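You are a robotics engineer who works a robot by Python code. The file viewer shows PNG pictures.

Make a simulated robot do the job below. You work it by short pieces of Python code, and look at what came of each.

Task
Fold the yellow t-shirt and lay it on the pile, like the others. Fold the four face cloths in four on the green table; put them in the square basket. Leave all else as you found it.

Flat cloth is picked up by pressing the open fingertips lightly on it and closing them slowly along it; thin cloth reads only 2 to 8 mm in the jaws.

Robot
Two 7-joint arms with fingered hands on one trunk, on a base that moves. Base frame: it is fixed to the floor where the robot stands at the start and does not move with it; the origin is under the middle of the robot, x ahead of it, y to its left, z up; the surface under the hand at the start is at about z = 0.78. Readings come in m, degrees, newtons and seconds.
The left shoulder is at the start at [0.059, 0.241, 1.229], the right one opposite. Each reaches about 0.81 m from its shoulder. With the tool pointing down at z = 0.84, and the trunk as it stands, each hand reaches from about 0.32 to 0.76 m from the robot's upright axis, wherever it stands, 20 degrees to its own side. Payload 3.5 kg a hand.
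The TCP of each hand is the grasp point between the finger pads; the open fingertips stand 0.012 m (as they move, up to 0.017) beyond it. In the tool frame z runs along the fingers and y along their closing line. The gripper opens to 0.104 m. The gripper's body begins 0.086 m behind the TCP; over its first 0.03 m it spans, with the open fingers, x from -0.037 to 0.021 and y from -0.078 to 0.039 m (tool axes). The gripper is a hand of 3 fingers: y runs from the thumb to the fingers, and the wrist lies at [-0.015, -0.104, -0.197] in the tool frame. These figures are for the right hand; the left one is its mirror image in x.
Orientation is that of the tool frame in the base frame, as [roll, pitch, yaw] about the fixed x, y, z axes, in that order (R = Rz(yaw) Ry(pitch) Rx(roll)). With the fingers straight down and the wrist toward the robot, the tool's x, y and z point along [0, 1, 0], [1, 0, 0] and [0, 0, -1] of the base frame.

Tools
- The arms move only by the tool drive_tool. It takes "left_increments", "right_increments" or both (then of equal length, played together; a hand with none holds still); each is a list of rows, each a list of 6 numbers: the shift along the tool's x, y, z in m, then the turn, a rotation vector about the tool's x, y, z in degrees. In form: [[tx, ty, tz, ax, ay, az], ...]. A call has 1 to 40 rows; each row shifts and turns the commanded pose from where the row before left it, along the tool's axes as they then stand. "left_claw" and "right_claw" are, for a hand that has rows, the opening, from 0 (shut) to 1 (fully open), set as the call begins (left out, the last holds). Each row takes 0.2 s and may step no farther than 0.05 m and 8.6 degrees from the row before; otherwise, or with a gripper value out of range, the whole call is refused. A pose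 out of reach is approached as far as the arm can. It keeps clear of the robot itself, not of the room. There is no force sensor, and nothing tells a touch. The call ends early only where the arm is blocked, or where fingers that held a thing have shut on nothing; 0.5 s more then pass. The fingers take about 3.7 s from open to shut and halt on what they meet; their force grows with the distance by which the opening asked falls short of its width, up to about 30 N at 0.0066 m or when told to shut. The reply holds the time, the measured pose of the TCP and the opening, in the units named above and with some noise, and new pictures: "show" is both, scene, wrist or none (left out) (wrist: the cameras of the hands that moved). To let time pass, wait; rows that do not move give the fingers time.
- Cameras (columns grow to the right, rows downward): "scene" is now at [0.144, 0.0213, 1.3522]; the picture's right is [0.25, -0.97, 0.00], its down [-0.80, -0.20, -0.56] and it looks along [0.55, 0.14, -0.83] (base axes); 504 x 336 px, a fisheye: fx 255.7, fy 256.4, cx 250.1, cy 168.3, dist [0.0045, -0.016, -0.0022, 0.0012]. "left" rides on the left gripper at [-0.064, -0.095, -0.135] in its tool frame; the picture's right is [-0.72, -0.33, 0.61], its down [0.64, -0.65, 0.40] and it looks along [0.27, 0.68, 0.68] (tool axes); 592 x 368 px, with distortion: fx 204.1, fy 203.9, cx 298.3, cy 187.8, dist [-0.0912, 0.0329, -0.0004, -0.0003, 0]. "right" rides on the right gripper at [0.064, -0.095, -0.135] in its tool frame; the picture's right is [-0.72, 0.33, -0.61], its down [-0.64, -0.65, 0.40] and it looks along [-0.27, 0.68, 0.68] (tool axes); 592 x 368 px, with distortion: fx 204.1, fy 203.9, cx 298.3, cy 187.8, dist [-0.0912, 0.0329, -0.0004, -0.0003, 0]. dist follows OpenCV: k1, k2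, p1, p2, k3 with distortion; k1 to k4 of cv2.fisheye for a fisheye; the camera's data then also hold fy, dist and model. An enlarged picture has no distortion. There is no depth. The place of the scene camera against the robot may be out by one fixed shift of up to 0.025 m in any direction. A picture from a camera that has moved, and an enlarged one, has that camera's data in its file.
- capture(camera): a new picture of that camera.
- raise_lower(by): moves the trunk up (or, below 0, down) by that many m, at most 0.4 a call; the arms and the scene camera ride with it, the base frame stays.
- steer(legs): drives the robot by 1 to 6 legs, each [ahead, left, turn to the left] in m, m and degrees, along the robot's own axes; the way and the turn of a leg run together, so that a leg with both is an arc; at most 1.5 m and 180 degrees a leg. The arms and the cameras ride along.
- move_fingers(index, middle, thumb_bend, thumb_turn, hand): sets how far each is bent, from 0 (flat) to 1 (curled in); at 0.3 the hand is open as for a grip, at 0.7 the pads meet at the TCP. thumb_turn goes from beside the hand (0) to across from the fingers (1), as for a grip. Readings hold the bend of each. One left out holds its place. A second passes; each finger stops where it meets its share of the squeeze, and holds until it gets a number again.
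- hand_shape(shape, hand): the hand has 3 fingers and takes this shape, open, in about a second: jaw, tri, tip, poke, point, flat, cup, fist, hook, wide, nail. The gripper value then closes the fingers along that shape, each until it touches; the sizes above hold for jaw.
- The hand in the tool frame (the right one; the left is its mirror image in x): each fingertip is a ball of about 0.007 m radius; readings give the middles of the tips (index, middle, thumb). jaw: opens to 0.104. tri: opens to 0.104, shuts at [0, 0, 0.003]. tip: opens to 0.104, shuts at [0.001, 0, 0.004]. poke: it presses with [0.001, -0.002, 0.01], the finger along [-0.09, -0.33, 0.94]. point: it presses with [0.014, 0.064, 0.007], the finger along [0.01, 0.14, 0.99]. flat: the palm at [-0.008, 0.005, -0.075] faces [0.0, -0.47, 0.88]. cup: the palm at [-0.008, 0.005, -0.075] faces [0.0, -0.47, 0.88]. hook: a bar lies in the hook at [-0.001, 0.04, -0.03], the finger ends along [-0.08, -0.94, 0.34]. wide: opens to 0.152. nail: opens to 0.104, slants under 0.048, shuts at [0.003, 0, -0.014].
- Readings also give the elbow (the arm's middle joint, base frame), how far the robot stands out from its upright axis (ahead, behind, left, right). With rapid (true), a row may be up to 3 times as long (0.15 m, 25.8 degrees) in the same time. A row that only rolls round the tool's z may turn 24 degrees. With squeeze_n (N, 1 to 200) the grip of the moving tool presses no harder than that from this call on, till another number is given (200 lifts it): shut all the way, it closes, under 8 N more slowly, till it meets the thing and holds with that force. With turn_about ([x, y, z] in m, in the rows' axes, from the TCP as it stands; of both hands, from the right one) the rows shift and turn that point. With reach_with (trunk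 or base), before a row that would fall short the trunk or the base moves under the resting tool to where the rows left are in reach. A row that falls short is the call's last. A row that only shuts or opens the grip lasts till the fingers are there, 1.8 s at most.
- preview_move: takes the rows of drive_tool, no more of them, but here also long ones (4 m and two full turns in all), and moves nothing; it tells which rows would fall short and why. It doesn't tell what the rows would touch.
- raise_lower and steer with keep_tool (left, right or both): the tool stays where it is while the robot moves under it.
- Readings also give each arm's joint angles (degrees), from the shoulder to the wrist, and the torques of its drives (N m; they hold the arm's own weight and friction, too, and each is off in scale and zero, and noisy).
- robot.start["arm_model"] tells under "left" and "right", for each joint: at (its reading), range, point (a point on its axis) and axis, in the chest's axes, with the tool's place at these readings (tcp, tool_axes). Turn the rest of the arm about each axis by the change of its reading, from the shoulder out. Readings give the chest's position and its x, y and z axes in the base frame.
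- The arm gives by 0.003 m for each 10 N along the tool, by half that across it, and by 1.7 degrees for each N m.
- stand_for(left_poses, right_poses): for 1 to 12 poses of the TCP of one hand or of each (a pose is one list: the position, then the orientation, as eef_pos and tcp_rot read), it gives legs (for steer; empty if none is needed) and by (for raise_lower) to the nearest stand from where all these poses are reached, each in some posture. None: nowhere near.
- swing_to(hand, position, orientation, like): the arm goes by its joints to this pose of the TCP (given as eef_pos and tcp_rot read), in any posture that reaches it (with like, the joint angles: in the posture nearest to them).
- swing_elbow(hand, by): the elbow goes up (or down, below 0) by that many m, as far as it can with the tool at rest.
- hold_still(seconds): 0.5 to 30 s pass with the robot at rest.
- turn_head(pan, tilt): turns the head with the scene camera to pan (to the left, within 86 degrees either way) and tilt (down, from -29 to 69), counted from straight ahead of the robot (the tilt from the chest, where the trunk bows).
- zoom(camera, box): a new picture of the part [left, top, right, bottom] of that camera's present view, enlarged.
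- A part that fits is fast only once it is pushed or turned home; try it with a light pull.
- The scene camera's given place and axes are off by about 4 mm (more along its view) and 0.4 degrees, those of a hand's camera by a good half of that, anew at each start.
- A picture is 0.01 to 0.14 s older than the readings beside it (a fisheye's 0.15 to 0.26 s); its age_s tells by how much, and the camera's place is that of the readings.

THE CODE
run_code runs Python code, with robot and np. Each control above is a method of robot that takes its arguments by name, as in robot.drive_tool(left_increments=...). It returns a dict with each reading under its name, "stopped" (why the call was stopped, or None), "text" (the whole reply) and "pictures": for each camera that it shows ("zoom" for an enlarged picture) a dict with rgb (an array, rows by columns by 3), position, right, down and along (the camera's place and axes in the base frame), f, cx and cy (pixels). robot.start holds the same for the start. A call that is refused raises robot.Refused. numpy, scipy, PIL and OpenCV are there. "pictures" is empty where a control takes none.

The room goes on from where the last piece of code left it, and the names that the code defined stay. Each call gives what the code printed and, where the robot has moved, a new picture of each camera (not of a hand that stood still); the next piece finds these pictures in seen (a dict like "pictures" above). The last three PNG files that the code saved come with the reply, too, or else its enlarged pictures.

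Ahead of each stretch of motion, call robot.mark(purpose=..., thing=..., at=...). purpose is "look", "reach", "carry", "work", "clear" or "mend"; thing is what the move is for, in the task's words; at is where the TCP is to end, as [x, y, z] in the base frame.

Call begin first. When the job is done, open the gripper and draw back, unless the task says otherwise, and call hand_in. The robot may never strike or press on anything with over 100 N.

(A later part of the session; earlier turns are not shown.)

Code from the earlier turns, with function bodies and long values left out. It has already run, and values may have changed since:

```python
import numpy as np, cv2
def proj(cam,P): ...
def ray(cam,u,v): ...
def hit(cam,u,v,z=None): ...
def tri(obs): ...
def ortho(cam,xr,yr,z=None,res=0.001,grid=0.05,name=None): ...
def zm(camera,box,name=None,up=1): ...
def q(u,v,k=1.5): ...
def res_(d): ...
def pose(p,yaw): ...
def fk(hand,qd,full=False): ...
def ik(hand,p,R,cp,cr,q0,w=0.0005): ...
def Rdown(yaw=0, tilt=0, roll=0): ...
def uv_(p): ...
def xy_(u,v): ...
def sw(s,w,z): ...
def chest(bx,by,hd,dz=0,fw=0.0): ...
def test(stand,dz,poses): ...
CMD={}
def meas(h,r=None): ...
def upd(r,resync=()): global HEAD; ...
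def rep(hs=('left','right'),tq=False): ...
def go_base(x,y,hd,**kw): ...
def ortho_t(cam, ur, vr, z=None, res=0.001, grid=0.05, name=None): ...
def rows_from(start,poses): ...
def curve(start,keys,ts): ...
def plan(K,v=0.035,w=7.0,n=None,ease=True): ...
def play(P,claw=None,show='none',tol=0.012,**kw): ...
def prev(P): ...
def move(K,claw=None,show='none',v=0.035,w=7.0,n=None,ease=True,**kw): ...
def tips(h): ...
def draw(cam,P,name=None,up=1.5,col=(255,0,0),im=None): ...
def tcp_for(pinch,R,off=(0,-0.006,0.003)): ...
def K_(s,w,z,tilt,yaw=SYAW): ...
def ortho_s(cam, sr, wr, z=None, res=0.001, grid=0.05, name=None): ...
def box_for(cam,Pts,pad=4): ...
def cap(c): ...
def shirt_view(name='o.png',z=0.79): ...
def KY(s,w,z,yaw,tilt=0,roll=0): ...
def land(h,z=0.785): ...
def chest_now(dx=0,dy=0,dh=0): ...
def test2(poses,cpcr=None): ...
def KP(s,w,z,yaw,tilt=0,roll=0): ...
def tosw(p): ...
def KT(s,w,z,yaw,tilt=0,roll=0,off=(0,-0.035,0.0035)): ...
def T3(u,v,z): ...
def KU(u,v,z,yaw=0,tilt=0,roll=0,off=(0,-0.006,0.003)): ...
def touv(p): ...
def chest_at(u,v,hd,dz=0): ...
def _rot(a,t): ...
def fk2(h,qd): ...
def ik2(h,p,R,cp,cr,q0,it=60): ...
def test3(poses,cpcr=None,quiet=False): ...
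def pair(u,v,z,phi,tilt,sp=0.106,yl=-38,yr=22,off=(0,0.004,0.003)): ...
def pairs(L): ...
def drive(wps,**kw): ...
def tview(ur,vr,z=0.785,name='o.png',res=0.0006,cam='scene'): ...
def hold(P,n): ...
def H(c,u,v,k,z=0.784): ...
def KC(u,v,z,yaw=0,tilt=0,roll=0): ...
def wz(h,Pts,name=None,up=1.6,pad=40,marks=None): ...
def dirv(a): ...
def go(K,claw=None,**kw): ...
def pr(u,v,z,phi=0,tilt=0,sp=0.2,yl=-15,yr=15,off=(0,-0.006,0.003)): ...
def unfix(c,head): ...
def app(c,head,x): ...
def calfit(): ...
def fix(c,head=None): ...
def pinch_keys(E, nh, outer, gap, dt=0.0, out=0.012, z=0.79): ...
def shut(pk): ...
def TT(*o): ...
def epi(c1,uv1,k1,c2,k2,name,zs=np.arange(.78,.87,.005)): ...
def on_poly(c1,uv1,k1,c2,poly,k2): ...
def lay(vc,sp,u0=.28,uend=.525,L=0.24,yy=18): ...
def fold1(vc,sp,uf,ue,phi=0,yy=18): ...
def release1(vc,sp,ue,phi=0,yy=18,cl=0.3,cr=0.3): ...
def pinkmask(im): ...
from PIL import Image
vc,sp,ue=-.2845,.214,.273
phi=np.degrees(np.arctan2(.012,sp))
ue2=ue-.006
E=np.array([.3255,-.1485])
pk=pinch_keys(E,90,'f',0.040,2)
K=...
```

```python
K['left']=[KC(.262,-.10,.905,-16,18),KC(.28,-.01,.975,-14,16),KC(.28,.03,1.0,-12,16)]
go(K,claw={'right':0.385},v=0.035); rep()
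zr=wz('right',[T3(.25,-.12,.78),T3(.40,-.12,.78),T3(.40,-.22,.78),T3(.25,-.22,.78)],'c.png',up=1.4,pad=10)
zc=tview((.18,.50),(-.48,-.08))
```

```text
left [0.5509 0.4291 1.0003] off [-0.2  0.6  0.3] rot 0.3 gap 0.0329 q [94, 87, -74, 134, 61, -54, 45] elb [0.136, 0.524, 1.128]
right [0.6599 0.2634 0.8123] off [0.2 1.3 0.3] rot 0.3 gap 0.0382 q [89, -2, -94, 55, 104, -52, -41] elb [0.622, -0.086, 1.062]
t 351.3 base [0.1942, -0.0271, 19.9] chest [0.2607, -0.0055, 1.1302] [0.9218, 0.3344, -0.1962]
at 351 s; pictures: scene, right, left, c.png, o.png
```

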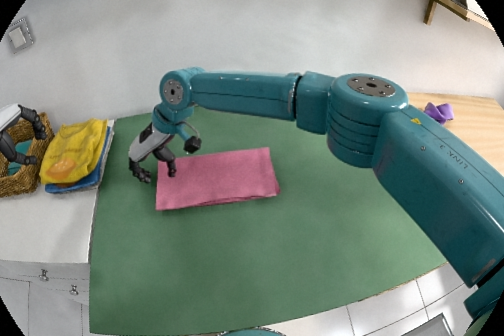

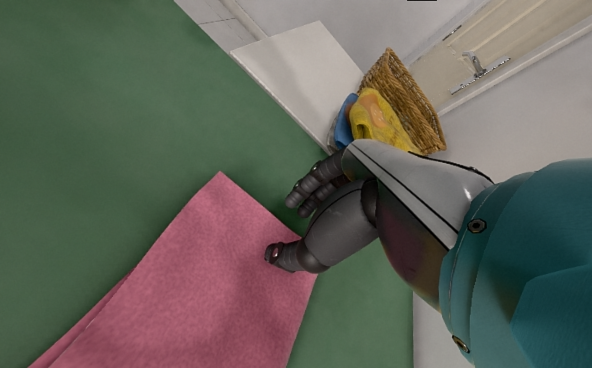

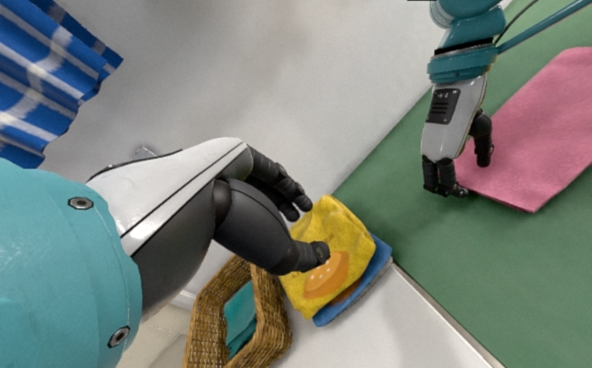

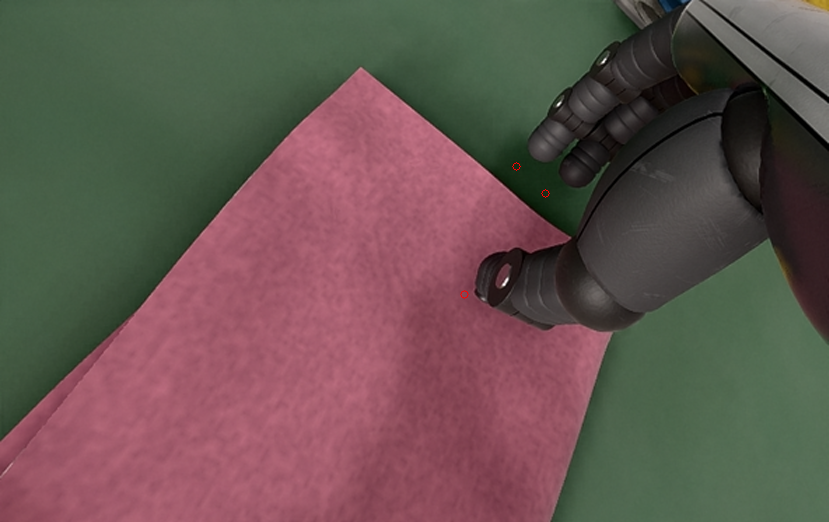

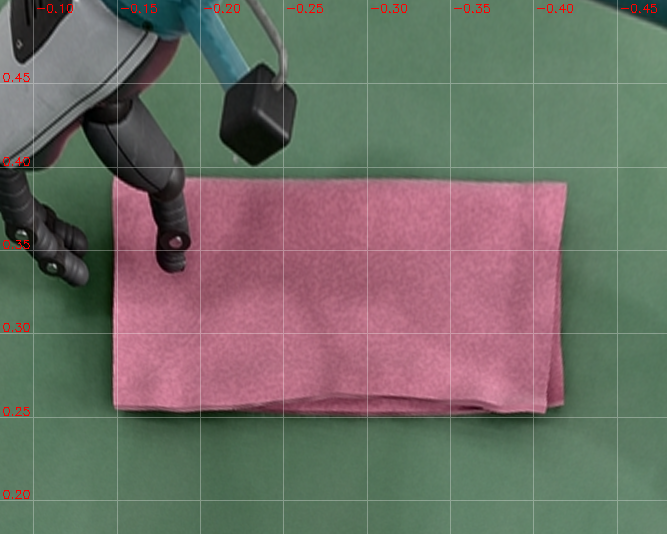

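```python
go({'right':[pk['down'][1]]},v=0.012); shut({'right':pk}); rep(('right',))
def fold2(h,u0,v0,u1,v1,yaw,stop=0.05):
    # v0: the end that is taken, v1: the end it is laid on
    s=np.sign(v1-v0); f=lambda v:u0+(u1-u0)*(v-v0)/(v1-v0)
    vs=[v0+s*.042,(v0+v1)/2-s*.012,v1-s*(stop+.04),v1-s*stop]
    return {h:[KU(f(v),v,z,yaw,t,off=(0,-0.008,0.003)) for v,z,t in zip(vs,[.83,.88,.852,.812],[4,14,28,40])]}
K=fold2('right',.3255,-.1485,.3225,-.416,90)
robot.mark(purpose='work',thing='pink face cloth',at=[float(x) for x in K['right'][-1][0]])
go(K,v=0.022); rep(('right',))
zc=tview((.18,.50),(-.48,-.18))
```

```text
right [0.6639 0.2543 0.7949] off [0.8 1.6 4.9] rot 0.5 gap 0.0011 q [88, -1, -95, 55, 105, -50, -43] elb [0.624, -0.094, 1.054]
t 354.6 base [0.1942, -0.0272, 19.9] chest [0.2602, -0.0059, 1.1299] [0.9219, 0.3343, -0.1958]
right [0.725  0.076  0.8202] off [0.1 1.2 0.8] rot 0.6 gap 0.0 q [60, 35, -61, 68, 139, -62, -95] elb [0.607, -0.297, 0.965]
t 357.9 base [0.1942, -0.0271, 19.9] chest [0.2605, -0.0053, 1.1308] [0.9219, 0.3345, -0.1957]
at 358 s; pictures: scene, right, o.png
```

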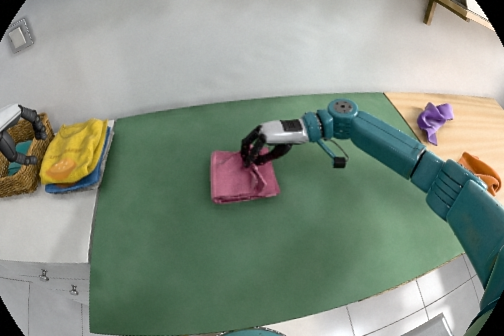

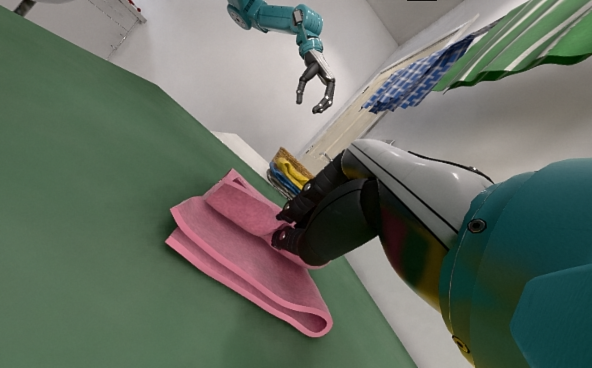

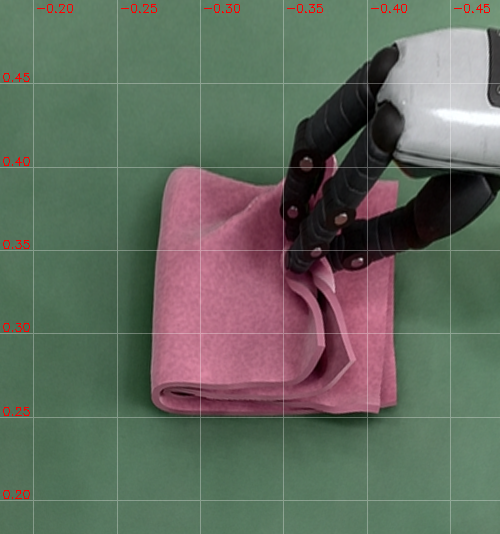

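```python
o=(0,-0.008,0.003)
def release2(h,u,v,s,yaw,dv=0.017):
    go({h:[KU(u,v+s*dv,.810,yaw,41,off=o)]},v=0.012,ease=False)
    robot.mark(purpose='clear',thing=THING,at=[float(x) for x in T3(u,v+s*(dv+.04),.86)])
    go({h:[KU(u,v+s*(dv+.003),.812,yaw,41,off=o),KU(u,v+s*(dv+.022),.824,yaw,39,off=o),KU(u,v+s*(dv+.040),.862,yaw,30,off=o)]},v=0.012,ease=False,wait=2,claw={h:0.32})
THING='pink face cloth'
release2('right',.322,-.366,-1,90); rep(('right',))
zc=tview((.18,.50),(-.48,-.18))
```

```text
right [0.7433 0.0231 0.869 ] off [0.4 1.1 0.4] rot 0.3 gap 0.0344 q [69, 45, -64, 78, 134, -62, -81] elb [0.617, -0.34, 1.014]
t 361.4 base [0.1942, -0.0271, 19.9] chest [0.2605, -0.0053, 1.1307] [0.9219, 0.3345, -0.1958]
at 361 s; pictures: scene, right, o.png
```

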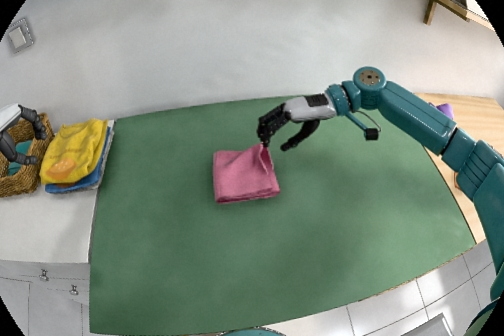

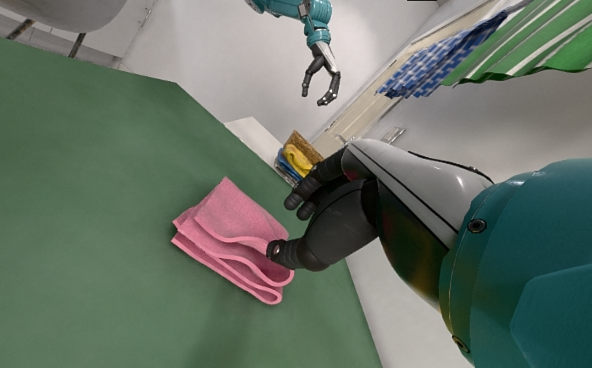

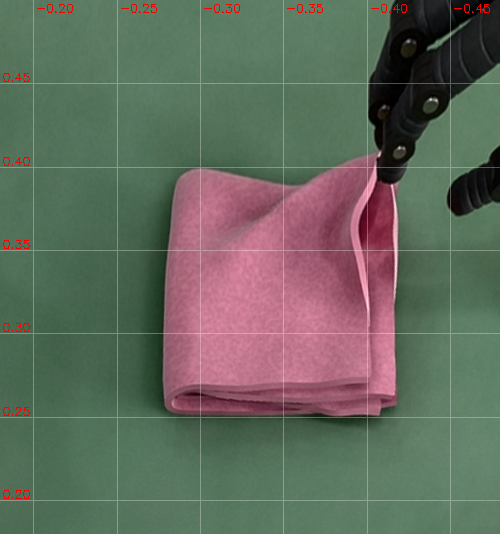

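```python
Pb=[T3(u,v,z) for u in(.24,.41) for v in(-.26,-.43) for z in(.78,.83)]
zr=wz('right',Pb,'c.png',up=1.3,pad=5,marks=[T3(.33,-.40,z) for z in(.781,.80,.82,.84)])
zl=wz('left',Pb,'b.png',up=1.3,pad=5,marks=[T3(.33,-.28,z) for z in(.781,.80,.82,.84)])
s=cap('scene'); zs=fix(zm('scene',box_for(s,Pb,3),'a.png',1.6))
```

```text
at 361 s; pictures: c.png, b.png, a.png
```

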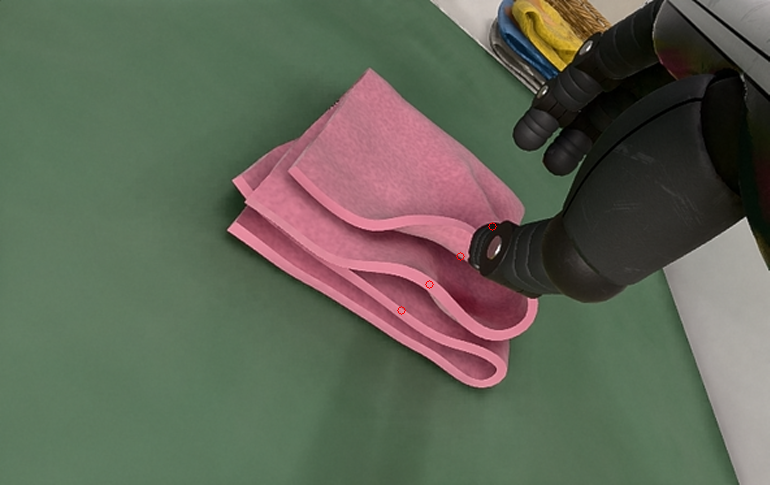

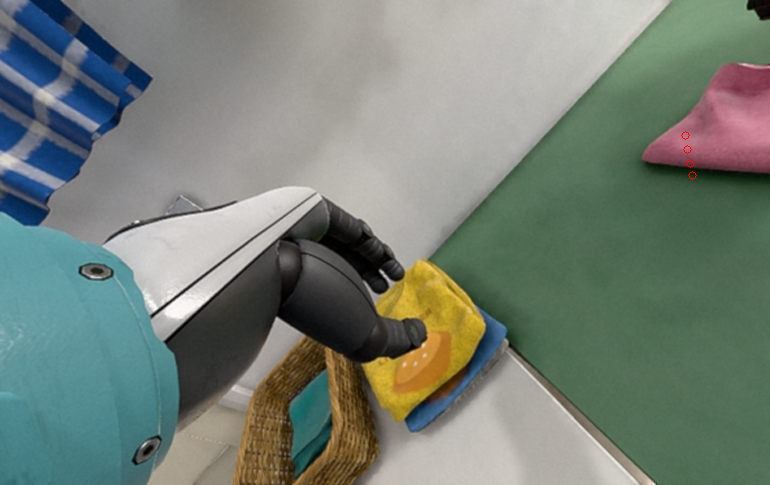

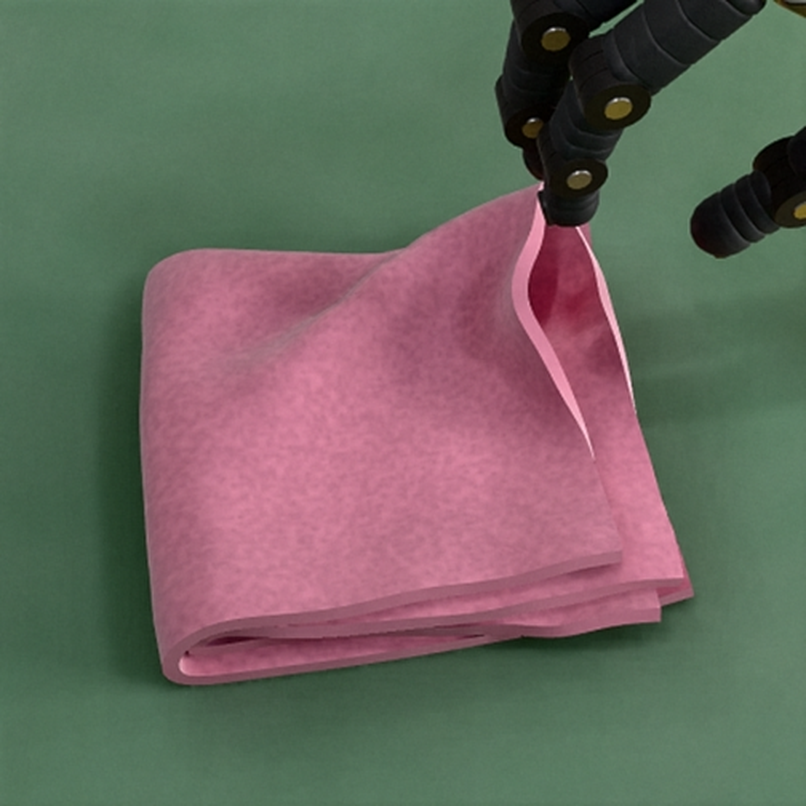

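```python
E=np.array([.3245,-.2795]); pk=pinch_keys(E,89,'f',0.048,4,z=0.793)
robot.mark(purpose='reach',thing='pink face cloth',at=[float(x) for x in pk['down'][1][0]])
go({'right':[KC(.32,-.36,.882,90,16),KC(pk['c'][0],pk['c'][1]-.008,.85,89,0),KC(*pk['c'],.822,89,-4)]},claw={'right':0.47},v=0.025); rep(('right',))
zr=wz('right',[T3(.25,-.25,.78),T3(.40,-.25,.78),T3(.40,-.35,.78),T3(.25,-.35,.78)],'c.png',up=1.4,pad=10,marks=land('right',0.795))
```

```text
right [0.7046 0.1363 0.823 ] off [0.2 1.6 1. ] rot 0.4 gap 0.0488 q [89, 22, -90, 78, 100, -56, -39] elb [0.657, -0.207, 1.065]
t 363.5 base [0.1942, -0.0271, 19.9] chest [0.2606, -0.0052, 1.13] [0.9217, 0.3344, -0.1963]
at 364 s; pictures: scene, right, c.png
```

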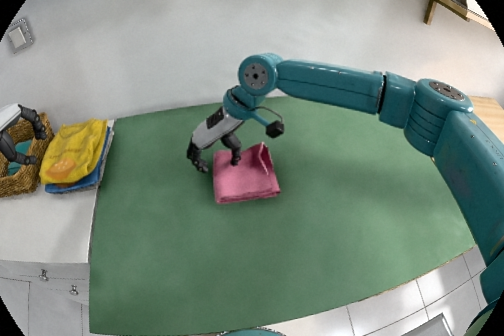

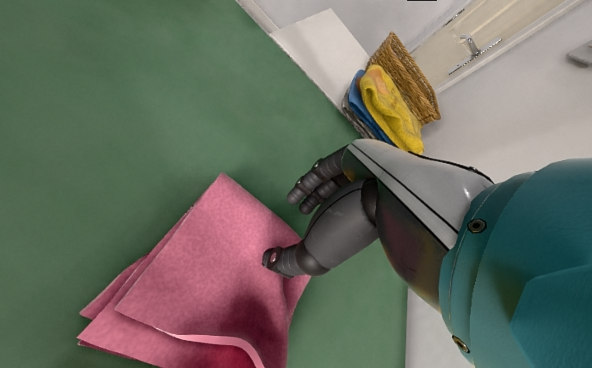

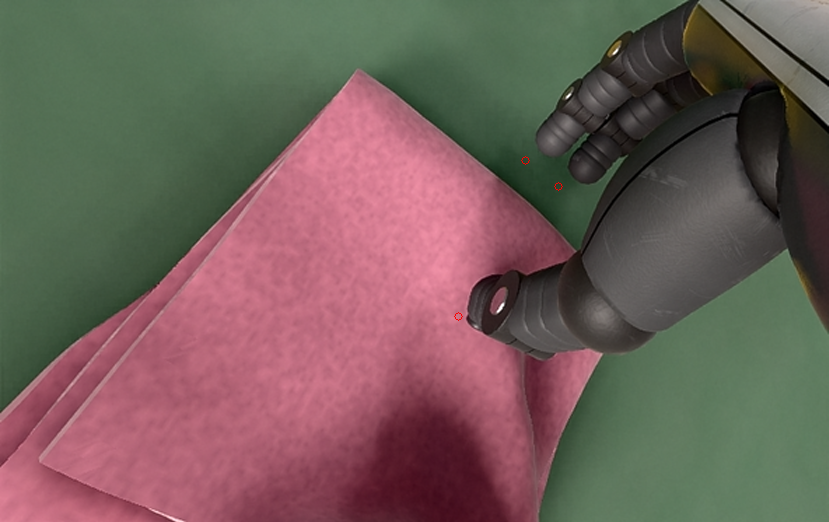

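```python
go({'right':[pk['down'][1]]},v=0.012); shut({'right':pk}); rep(('right',))
robot.mark(purpose='carry',thing='pink face cloth',at=[float(x) for x in T3(.32,-.35,1.05)])
go({'right':[KU(.325,-.325,.85,89,4,off=o),KU(.325,-.36,.94,80,8,off=o),KU(.325,-.36,1.02,35,13,off=o),KU(.325,-.345,1.05,-10,16,off=o)]},v=0.028,w=7); rep()
pR=CMD['right'][0]; s=cap('scene')
Pb=[pR+[0,0,.03],pR+[0,0,-.16],pR+[0,.1,0],pR+[0,-.1,0]]
zs=fix(zm('scene',box_for(s,Pb,10),'a.png',1.6))
zr=wz('right',Pb,'c.png',up=1.2,pad=10,marks=tips('right'))
```

```text
right [0.7091 0.1257 0.7987] off [0.8 2.4 5.7] rot 0.5 gap 0.0076 q [86, 23, -89, 77, 99, -54, -43] elb [0.654, -0.216, 1.048]
t 367.2 base [0.1942, -0.0272, 19.9] chest [0.26, -0.0055, 1.1301] [0.922, 0.3342, -0.1957]
left [0.5508 0.4292 1.0003] off [-0.3  0.7  0.3] rot 0.3 gap 0.0329 q [94, 87, -74, 134, 61, -54, 45] elb [0.136, 0.524, 1.128]
right [0.7274 0.0934 1.0563] off [-0.4  1.   1.2] rot 0.7 gap 0.0 q [117, 23, -89, 115, 53, -100, 97] elb [0.654, -0.217, 1.204]
t 371.8 base [0.1942, -0.0271, 19.9] chest [0.2609, -0.0051, 1.1294] [0.9216, 0.3343, -0.197]
at 372 s; pictures: scene, right, a.png, c.png
```

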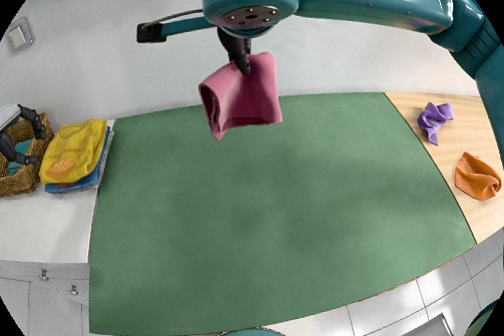

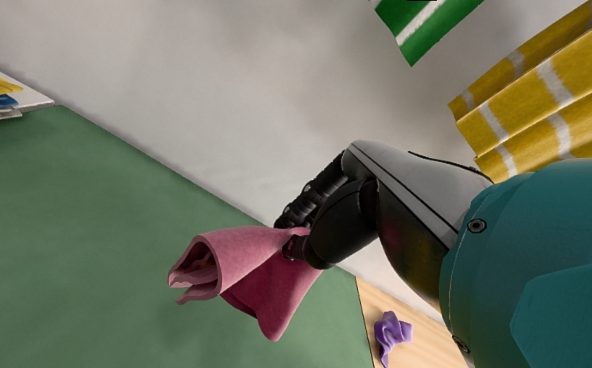

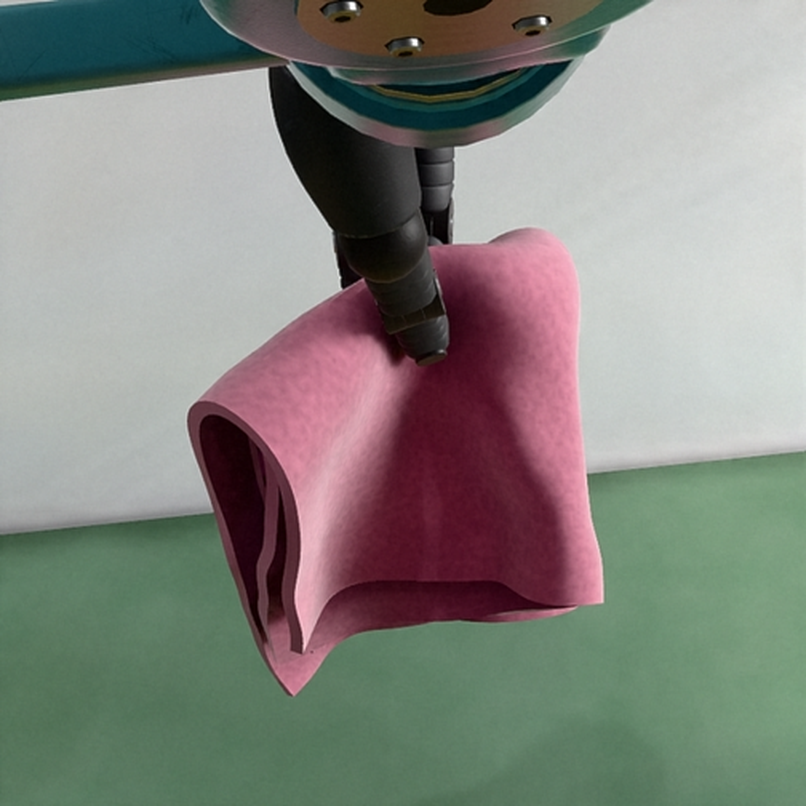

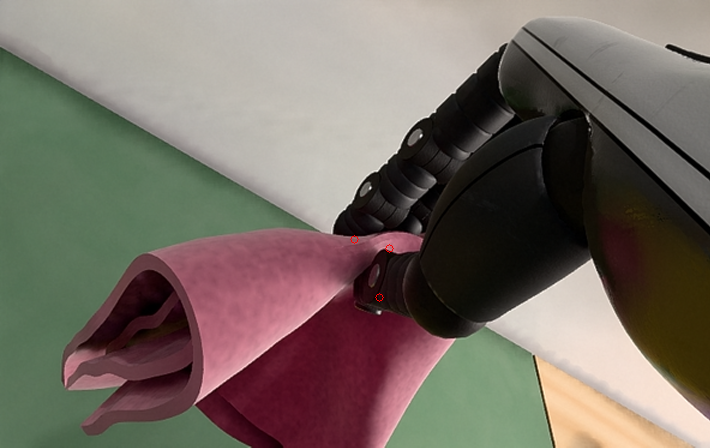

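```python
robot.mark(purpose='carry',thing='pink face cloth',at=[float(x) for x in T3(.36,.26,1.05)])
r=drive([(-.275,-.20,0),(-.275,.14,0),(-.175,.33,0)]); rep()
Pb=[T3(u,v,z) for u in(.31,.60) for v in(.2,.48) for z in(.78,.89)]
s=cap('scene'); zs=fix(zm('scene',box_for(s,Pb,5),'a.png',1.6))
zl=wz('left',Pb,'b.png',up=1.2,pad=5,marks=[T3(.46,.34,.82)])
zr=wz('right',Pb,'c.png',up=1.2,pad=5,marks=[T3(.46,.34,.82)])
```

```text
base uv [-0.176  0.328] 0.2
left [0.3736 1.0122 1.0004] off [0. 0. 0.] rot 0.0 gap 0.0329 q [94, 87, -74, 134, 61, -54, 45] elb [-0.041, 1.107, 1.128]
right [0.5508 0.6766 1.0558] off [0. 0. 0.] rot 0.0 gap 0.0 q [117, 23, -89, 115, 53, -100, 96] elb [0.478, 0.367, 1.204]
t 377.0 base [0.0203, 0.5536, 20.1] chest [0.0844, 0.5773, 1.1294] [0.9211, 0.336, -0.1968]
at 378 s; pictures: scene, right, left, a.png, b.png, c.png
```

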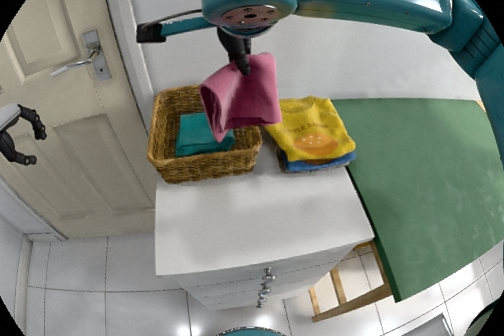

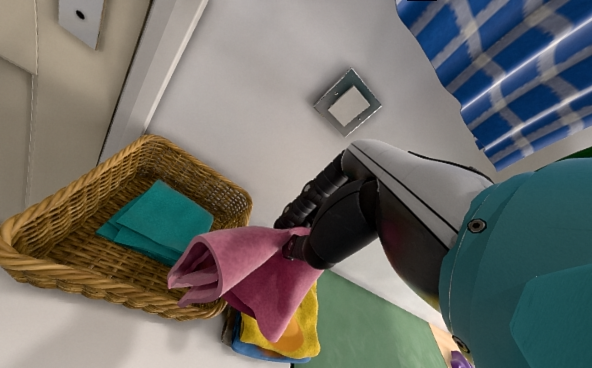

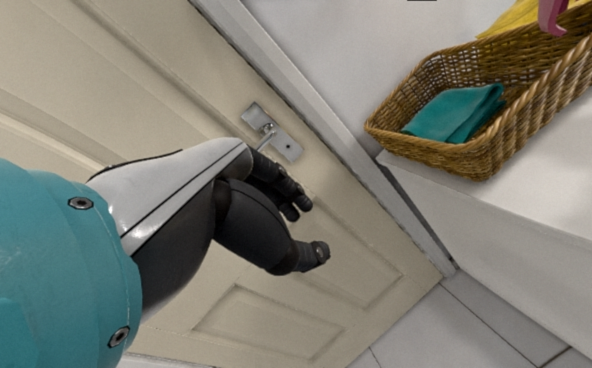

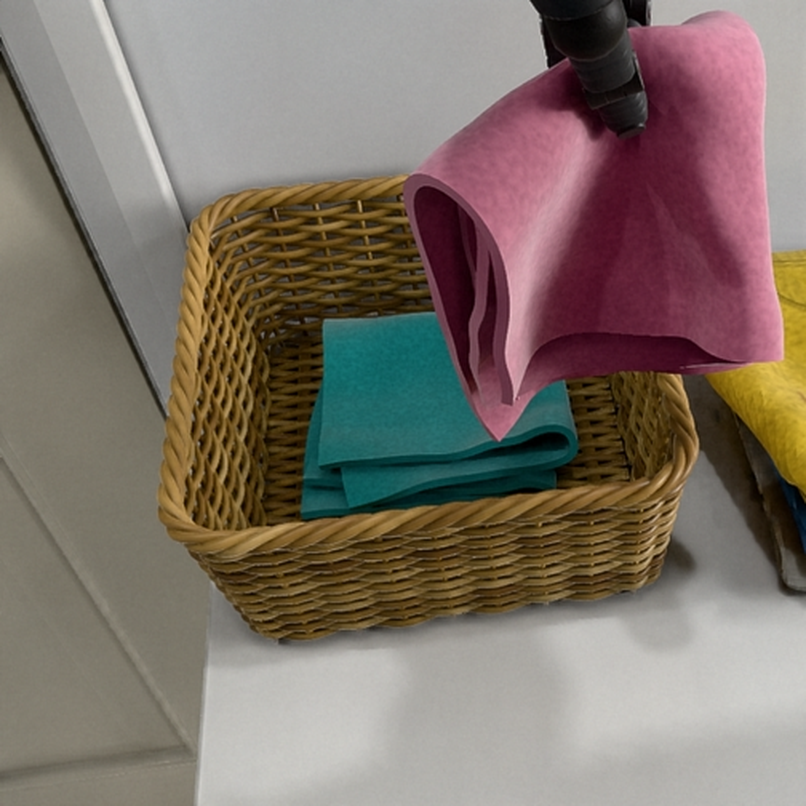

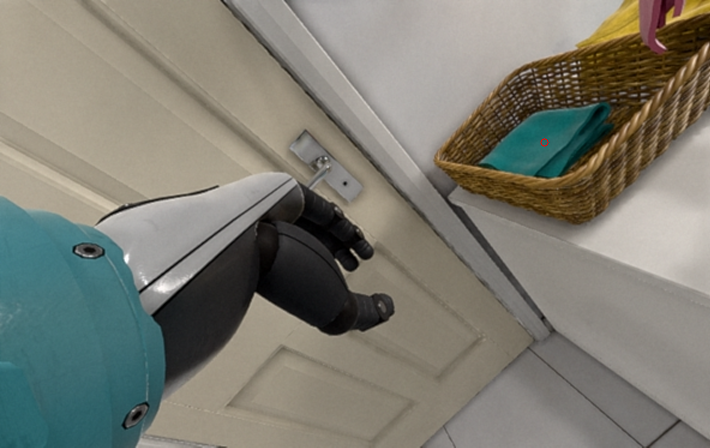

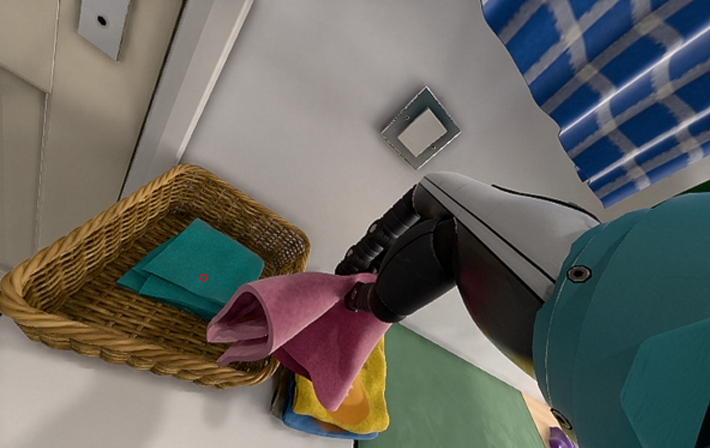

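```python
print('pinch',touv(tips('right')))
print(TT((zs,498,440,1.6),(zr,207,340,1.2)),TT((zs,515,403,1.6),(zr,222,365,1.2)),TT((zs,415,180,1.6),(zr,255,284,1.2)),TT((zs,783,360,1.6),(zr,340,410,1.2)))
print('teal',TT((zs,323,319,1.6),(zr,196,219,1.2)),TT((zs,319,467,1.6),(zr,137,267,1.2)),TT((zs,301,517,1.6),(zr,117,282,1.2)))
print(H(zs,575,430,1.6,.82),H(zs,555,487,1.6,.797))
```

```text
pinch [[0.36  0.269 1.053]
 [0.368 0.251 1.051]
 [0.346 0.254 1.05 ]]
(array([0.353, 0.31 , 0.903]), array([1.2, 1.2])) (array([0.319, 0.301, 0.956]), array([1.9, 1.9])) (array([0.329, 0.324, 1.043]), array([1.7, 1.7])) (array([0.305, 0.207, 0.977]), array([2.6, 2.6]))
teal (array([0.544, 0.399, 0.82 ]), array([1.6, 1.6])) (array([0.449, 0.408, 0.8  ]), array([1.5, 1.5])) (array([0.431, 0.418, 0.782]), array([1.8, 1.8]))
[0.435 0.272 0.82 ] [0.417 0.285 0.797]
at 378 s; pictures: none, as the robot has not moved
```

```python
robot.mark(purpose='carry',thing='pink face cloth',at=[float(x) for x in T3(.505,.34,.85)])
go({'right':[KU(.405,.325,1.05,-14,17,off=o),KU(.42,.342,1.01,-15,18,3,off=o),KU(.422,.343,.955,-15,18,5,off=o)]},v=0.022); rep(('right',))
s=cap('scene'); zs=fix(zm('scene',box_for(s,Pb,5),'a.png',1.6))
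zl=wz('left',Pb,'b.png',up=1.2,pad=5,marks=[T3(.46,.34,.82)])
zr=wz('right',Pb,'c.png',up=1.2,pad=5,marks=[T3(.46,.34,.82)])
```

```text
right [0.5846 0.7716 0.9607] off [-0.1  0.3  0.4] rot 0.2 gap 0.0 q [106, 7, -98, 92, 40, -91, 106] elb [0.472, 0.455, 1.147]
t 381.0 base [0.0204, 0.554, 20.1] chest [0.0848, 0.578, 1.1285] [0.9209, 0.3359, -0.1978]
at 382 s; pictures: scene, right, a.png, b.png, c.png
```

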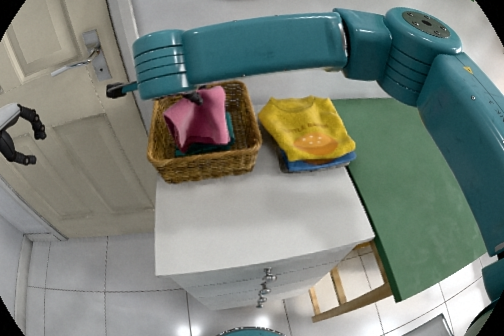

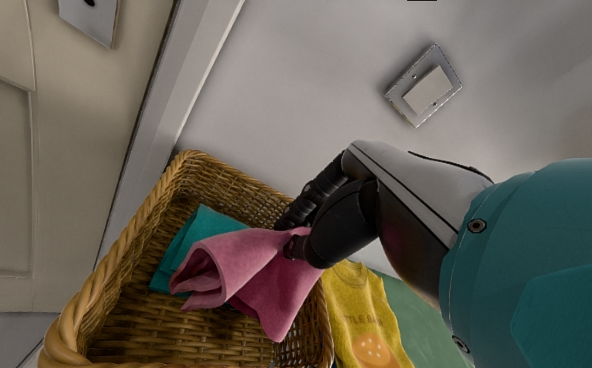

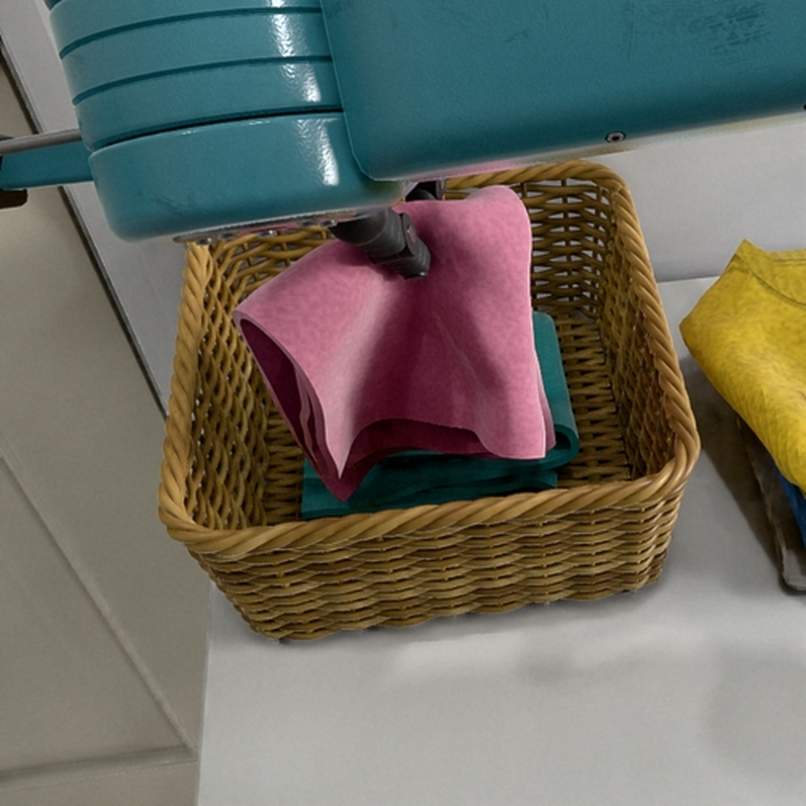

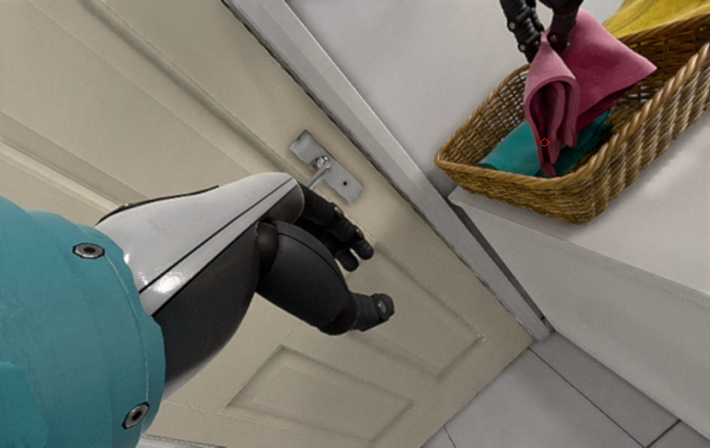

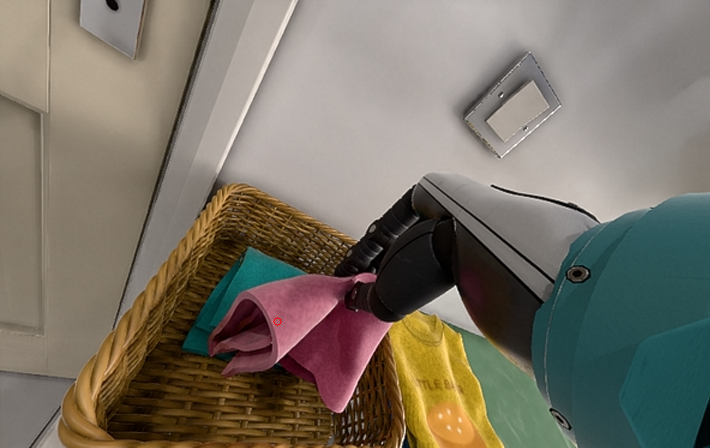

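```python
go({'right':[KU(.432,.343,.937,-15,17,4,off=o),KU(.468,.342,.897,-14,13,2,off=o),KU(.497,.341,.862,-13,8,0,off=o),KU(.505,.341,.845,-12,5,0,off=o)]},v=0.016); rep(('right',))
s=cap('scene'); zs=fix(zm('scene',box_for(s,Pb,5),'a.png',1.6))
zl=wz('left',Pb,'b.png',up=1.2,pad=5,marks=[T3(.46,.34,.82)])
zr=wz('right',Pb,'c.png',up=1.2,pad=5,marks=[T3(.46,.34,.82)])
```

```text
right [0.6647 0.7987 0.8488] off [0.3 0.1 0.1] rot 0.3 gap 0.0 q [93, -5, -95, 49, 45, -68, 78] elb [0.444, 0.51, 1.079]
t 384.7 base [0.0204, 0.554, 20.1] chest [0.0845, 0.578, 1.1292] [0.921, 0.3359, -0.1971]
at 385 s; pictures: scene, right, a.png, b.png, c.png
```

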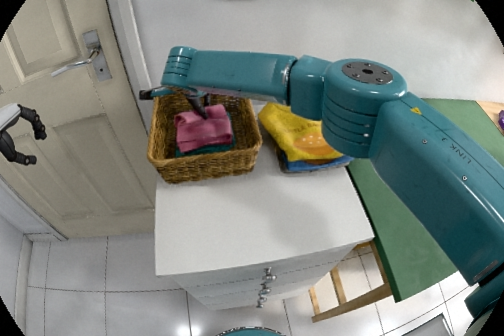

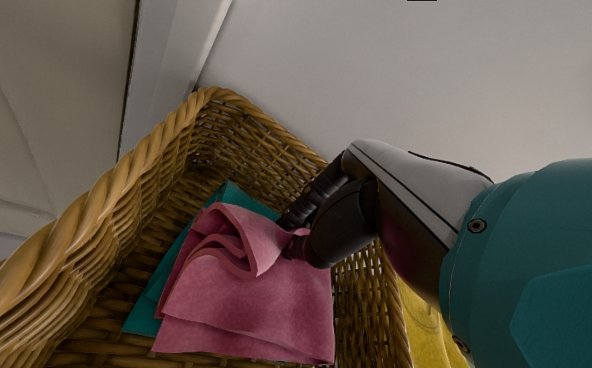

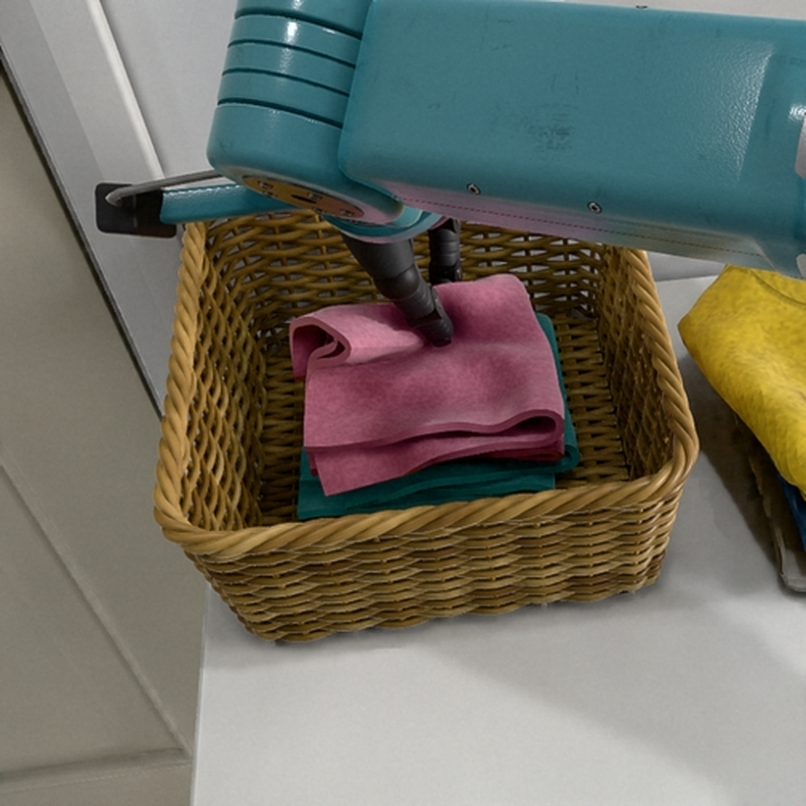

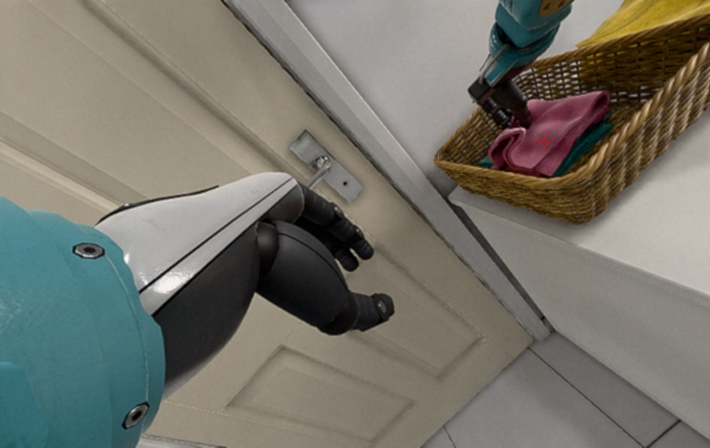

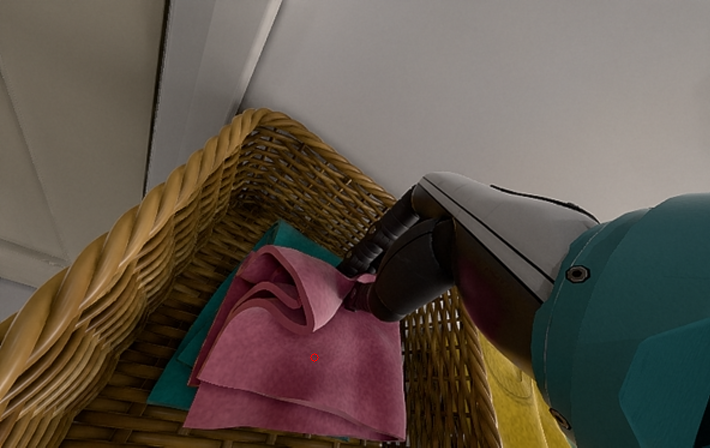

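```python
go({'right':[KU(.510,.341,.843,-25,4,0,off=o)]},v=0.012,w=6,ease=False)
robot.mark(purpose='clear',thing='pink face cloth',at=[float(x) for x in T3(.51,.34,.875)])
go({'right':[KU(.510,.341,.843,-25,4,0,off=o),KU(.510,.341,.845,-25,4,0,off=o),KU(.509,.341,.868,-24,6,0,off=o)]},n=11,ease=False,claw={'right':0.47}); rep(('right',))
s=cap('scene'); zs=fix(zm('scene',box_for(s,Pb,5),'a.png',1.6))
zl=wz('left',Pb,'b.png',up=1.2,pad=5,marks=[T3(.46,.34,.82)])
zr=wz('right',Pb,'c.png',up=1.2,pad=5,marks=[T3(.46,.34,.82)])
```

```text
right [0.6688 0.7985 0.8721] off [0.6 0.2 0.3] rot 0.3 gap 0.0498 q [94, -12, -93, 38, 44, -75, 83] elb [0.425, 0.5409, 1.089]
t 388.4 base [0.0204, 0.554, 20.1] chest [0.0846, 0.578, 1.1292] [0.921, 0.3359, -0.1972]
at 388 s; pictures: scene, right, a.png, b.png, c.png
```

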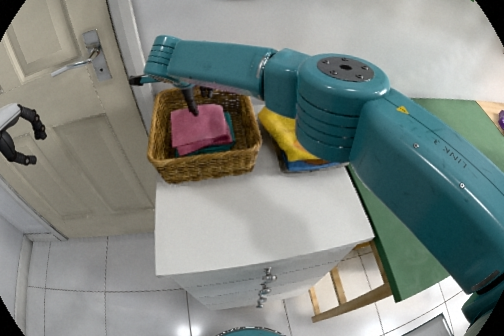

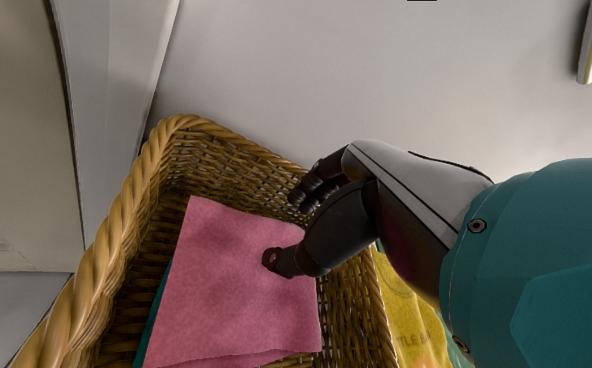

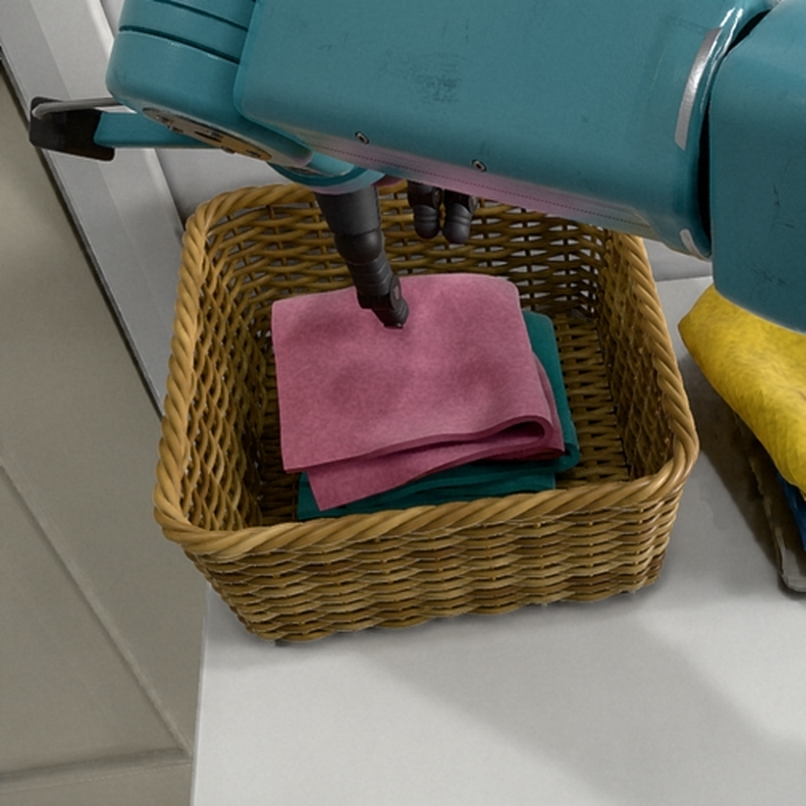

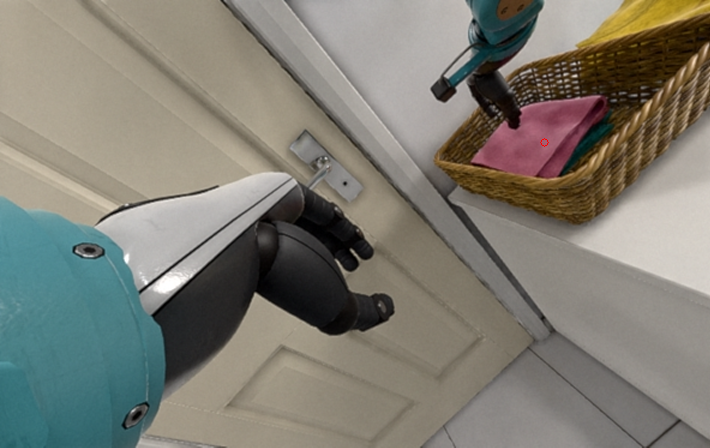

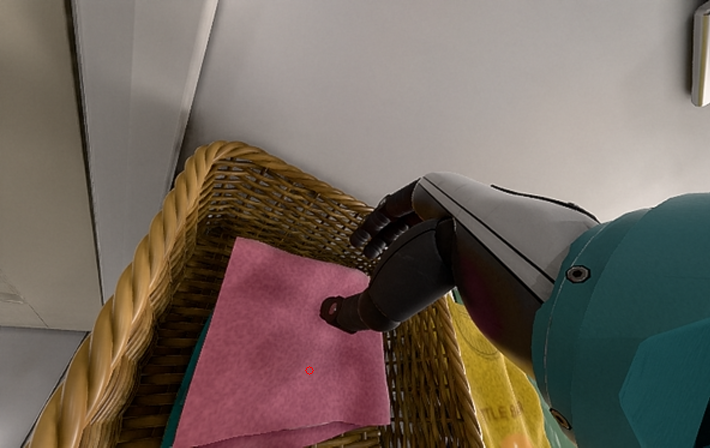

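```python
print('pink',TT((zs,273,303,1.6),(zr,236,238,1.2)),TT((zs,283,469,1.6),(zr,174,446,1.2)),TT((zs,548,418,1.6),(zr,389,424,1.2)))
robot.mark(purpose='clear',thing='pink face cloth',at=[float(x) for x in T3(.35,.08,.98)])
go({'right':[KC(.495,.335,.92,-18,10),KC(.44,.25,.975,-5,14),KC(.35,.08,.98,12,14)]},v=0.035); rep(('right',))
s=cap('scene'); zs=fix(zm('scene',box_for(s,Pb+[T3(.3,-.02,.78),T3(.58,-.02,.86)],5),'a.png',1.6))
zl=wz('left',Pb,'b.png',up=1.2,pad=5,marks=[T3(.46,.34,.84)])
```

```text
pink (array([0.533, 0.418, 0.844]), array([2.7, 2.7])) (array([0.428, 0.415, 0.825]), array([2.6, 2.6])) (array([0.424, 0.284, 0.841]), array([0.5, 0.5]))
right [0.5997 0.4994 0.98  ] off [-0.2  0.   0. ] rot 0.1 gap 0.0498 q [107, 71, -92, 130, 52, -59, 58] elb [0.396, 0.141, 1.137]
t 391.4 base [0.0204, 0.554, 20.1] chest [0.0846, 0.5781, 1.1294] [0.9211, 0.3359, -0.197]
at 391 s; pictures: scene, right, a.png, b.png
```

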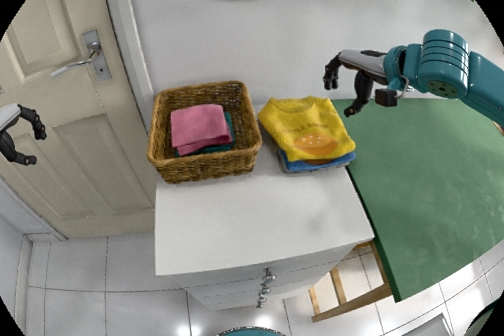

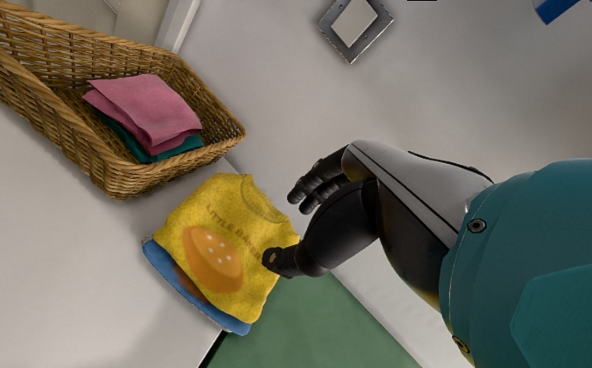

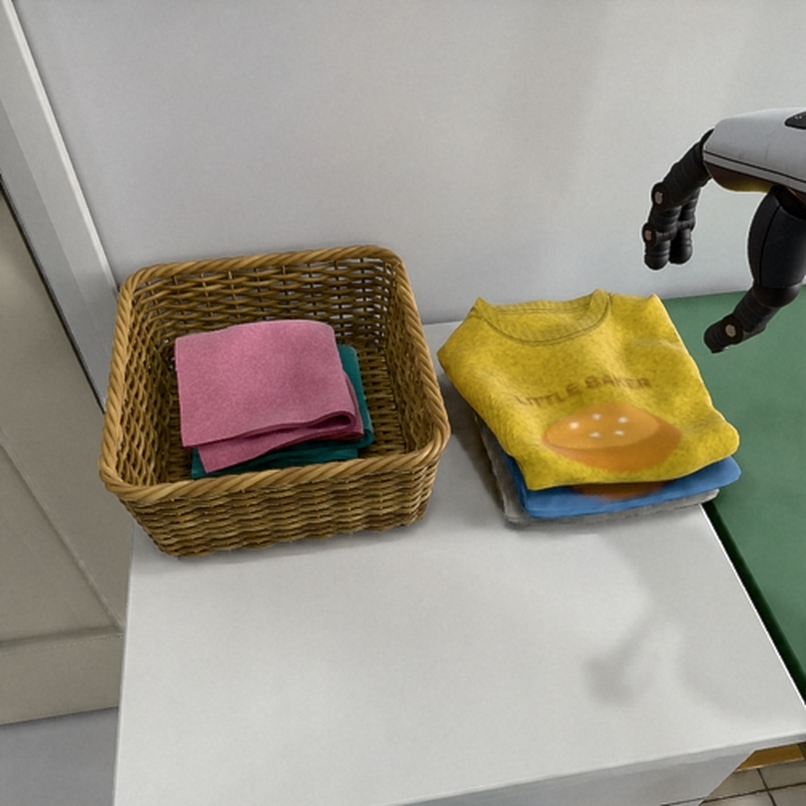

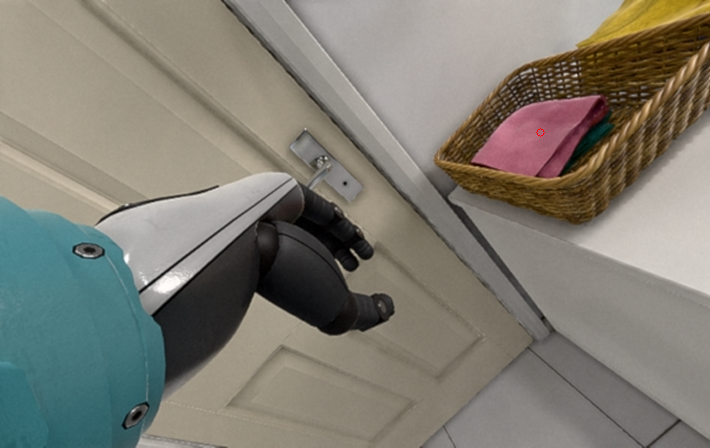

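```python
robot.mark(purpose='look',thing='purple face cloth',at=[float(x) for x in CMD['right'][0]])
r=upd(robot.turn_head(pan=-24,tilt=52))
s=cap('scene'); Image.fromarray(s['rgb']).resize((1260,840),Image.LANCZOS).save('s.png')
zs=fix(zm('scene',[330,190,504,336],'a.png',1.6))
```

```text
at 393 s; pictures: scene, s.png, a.png
```

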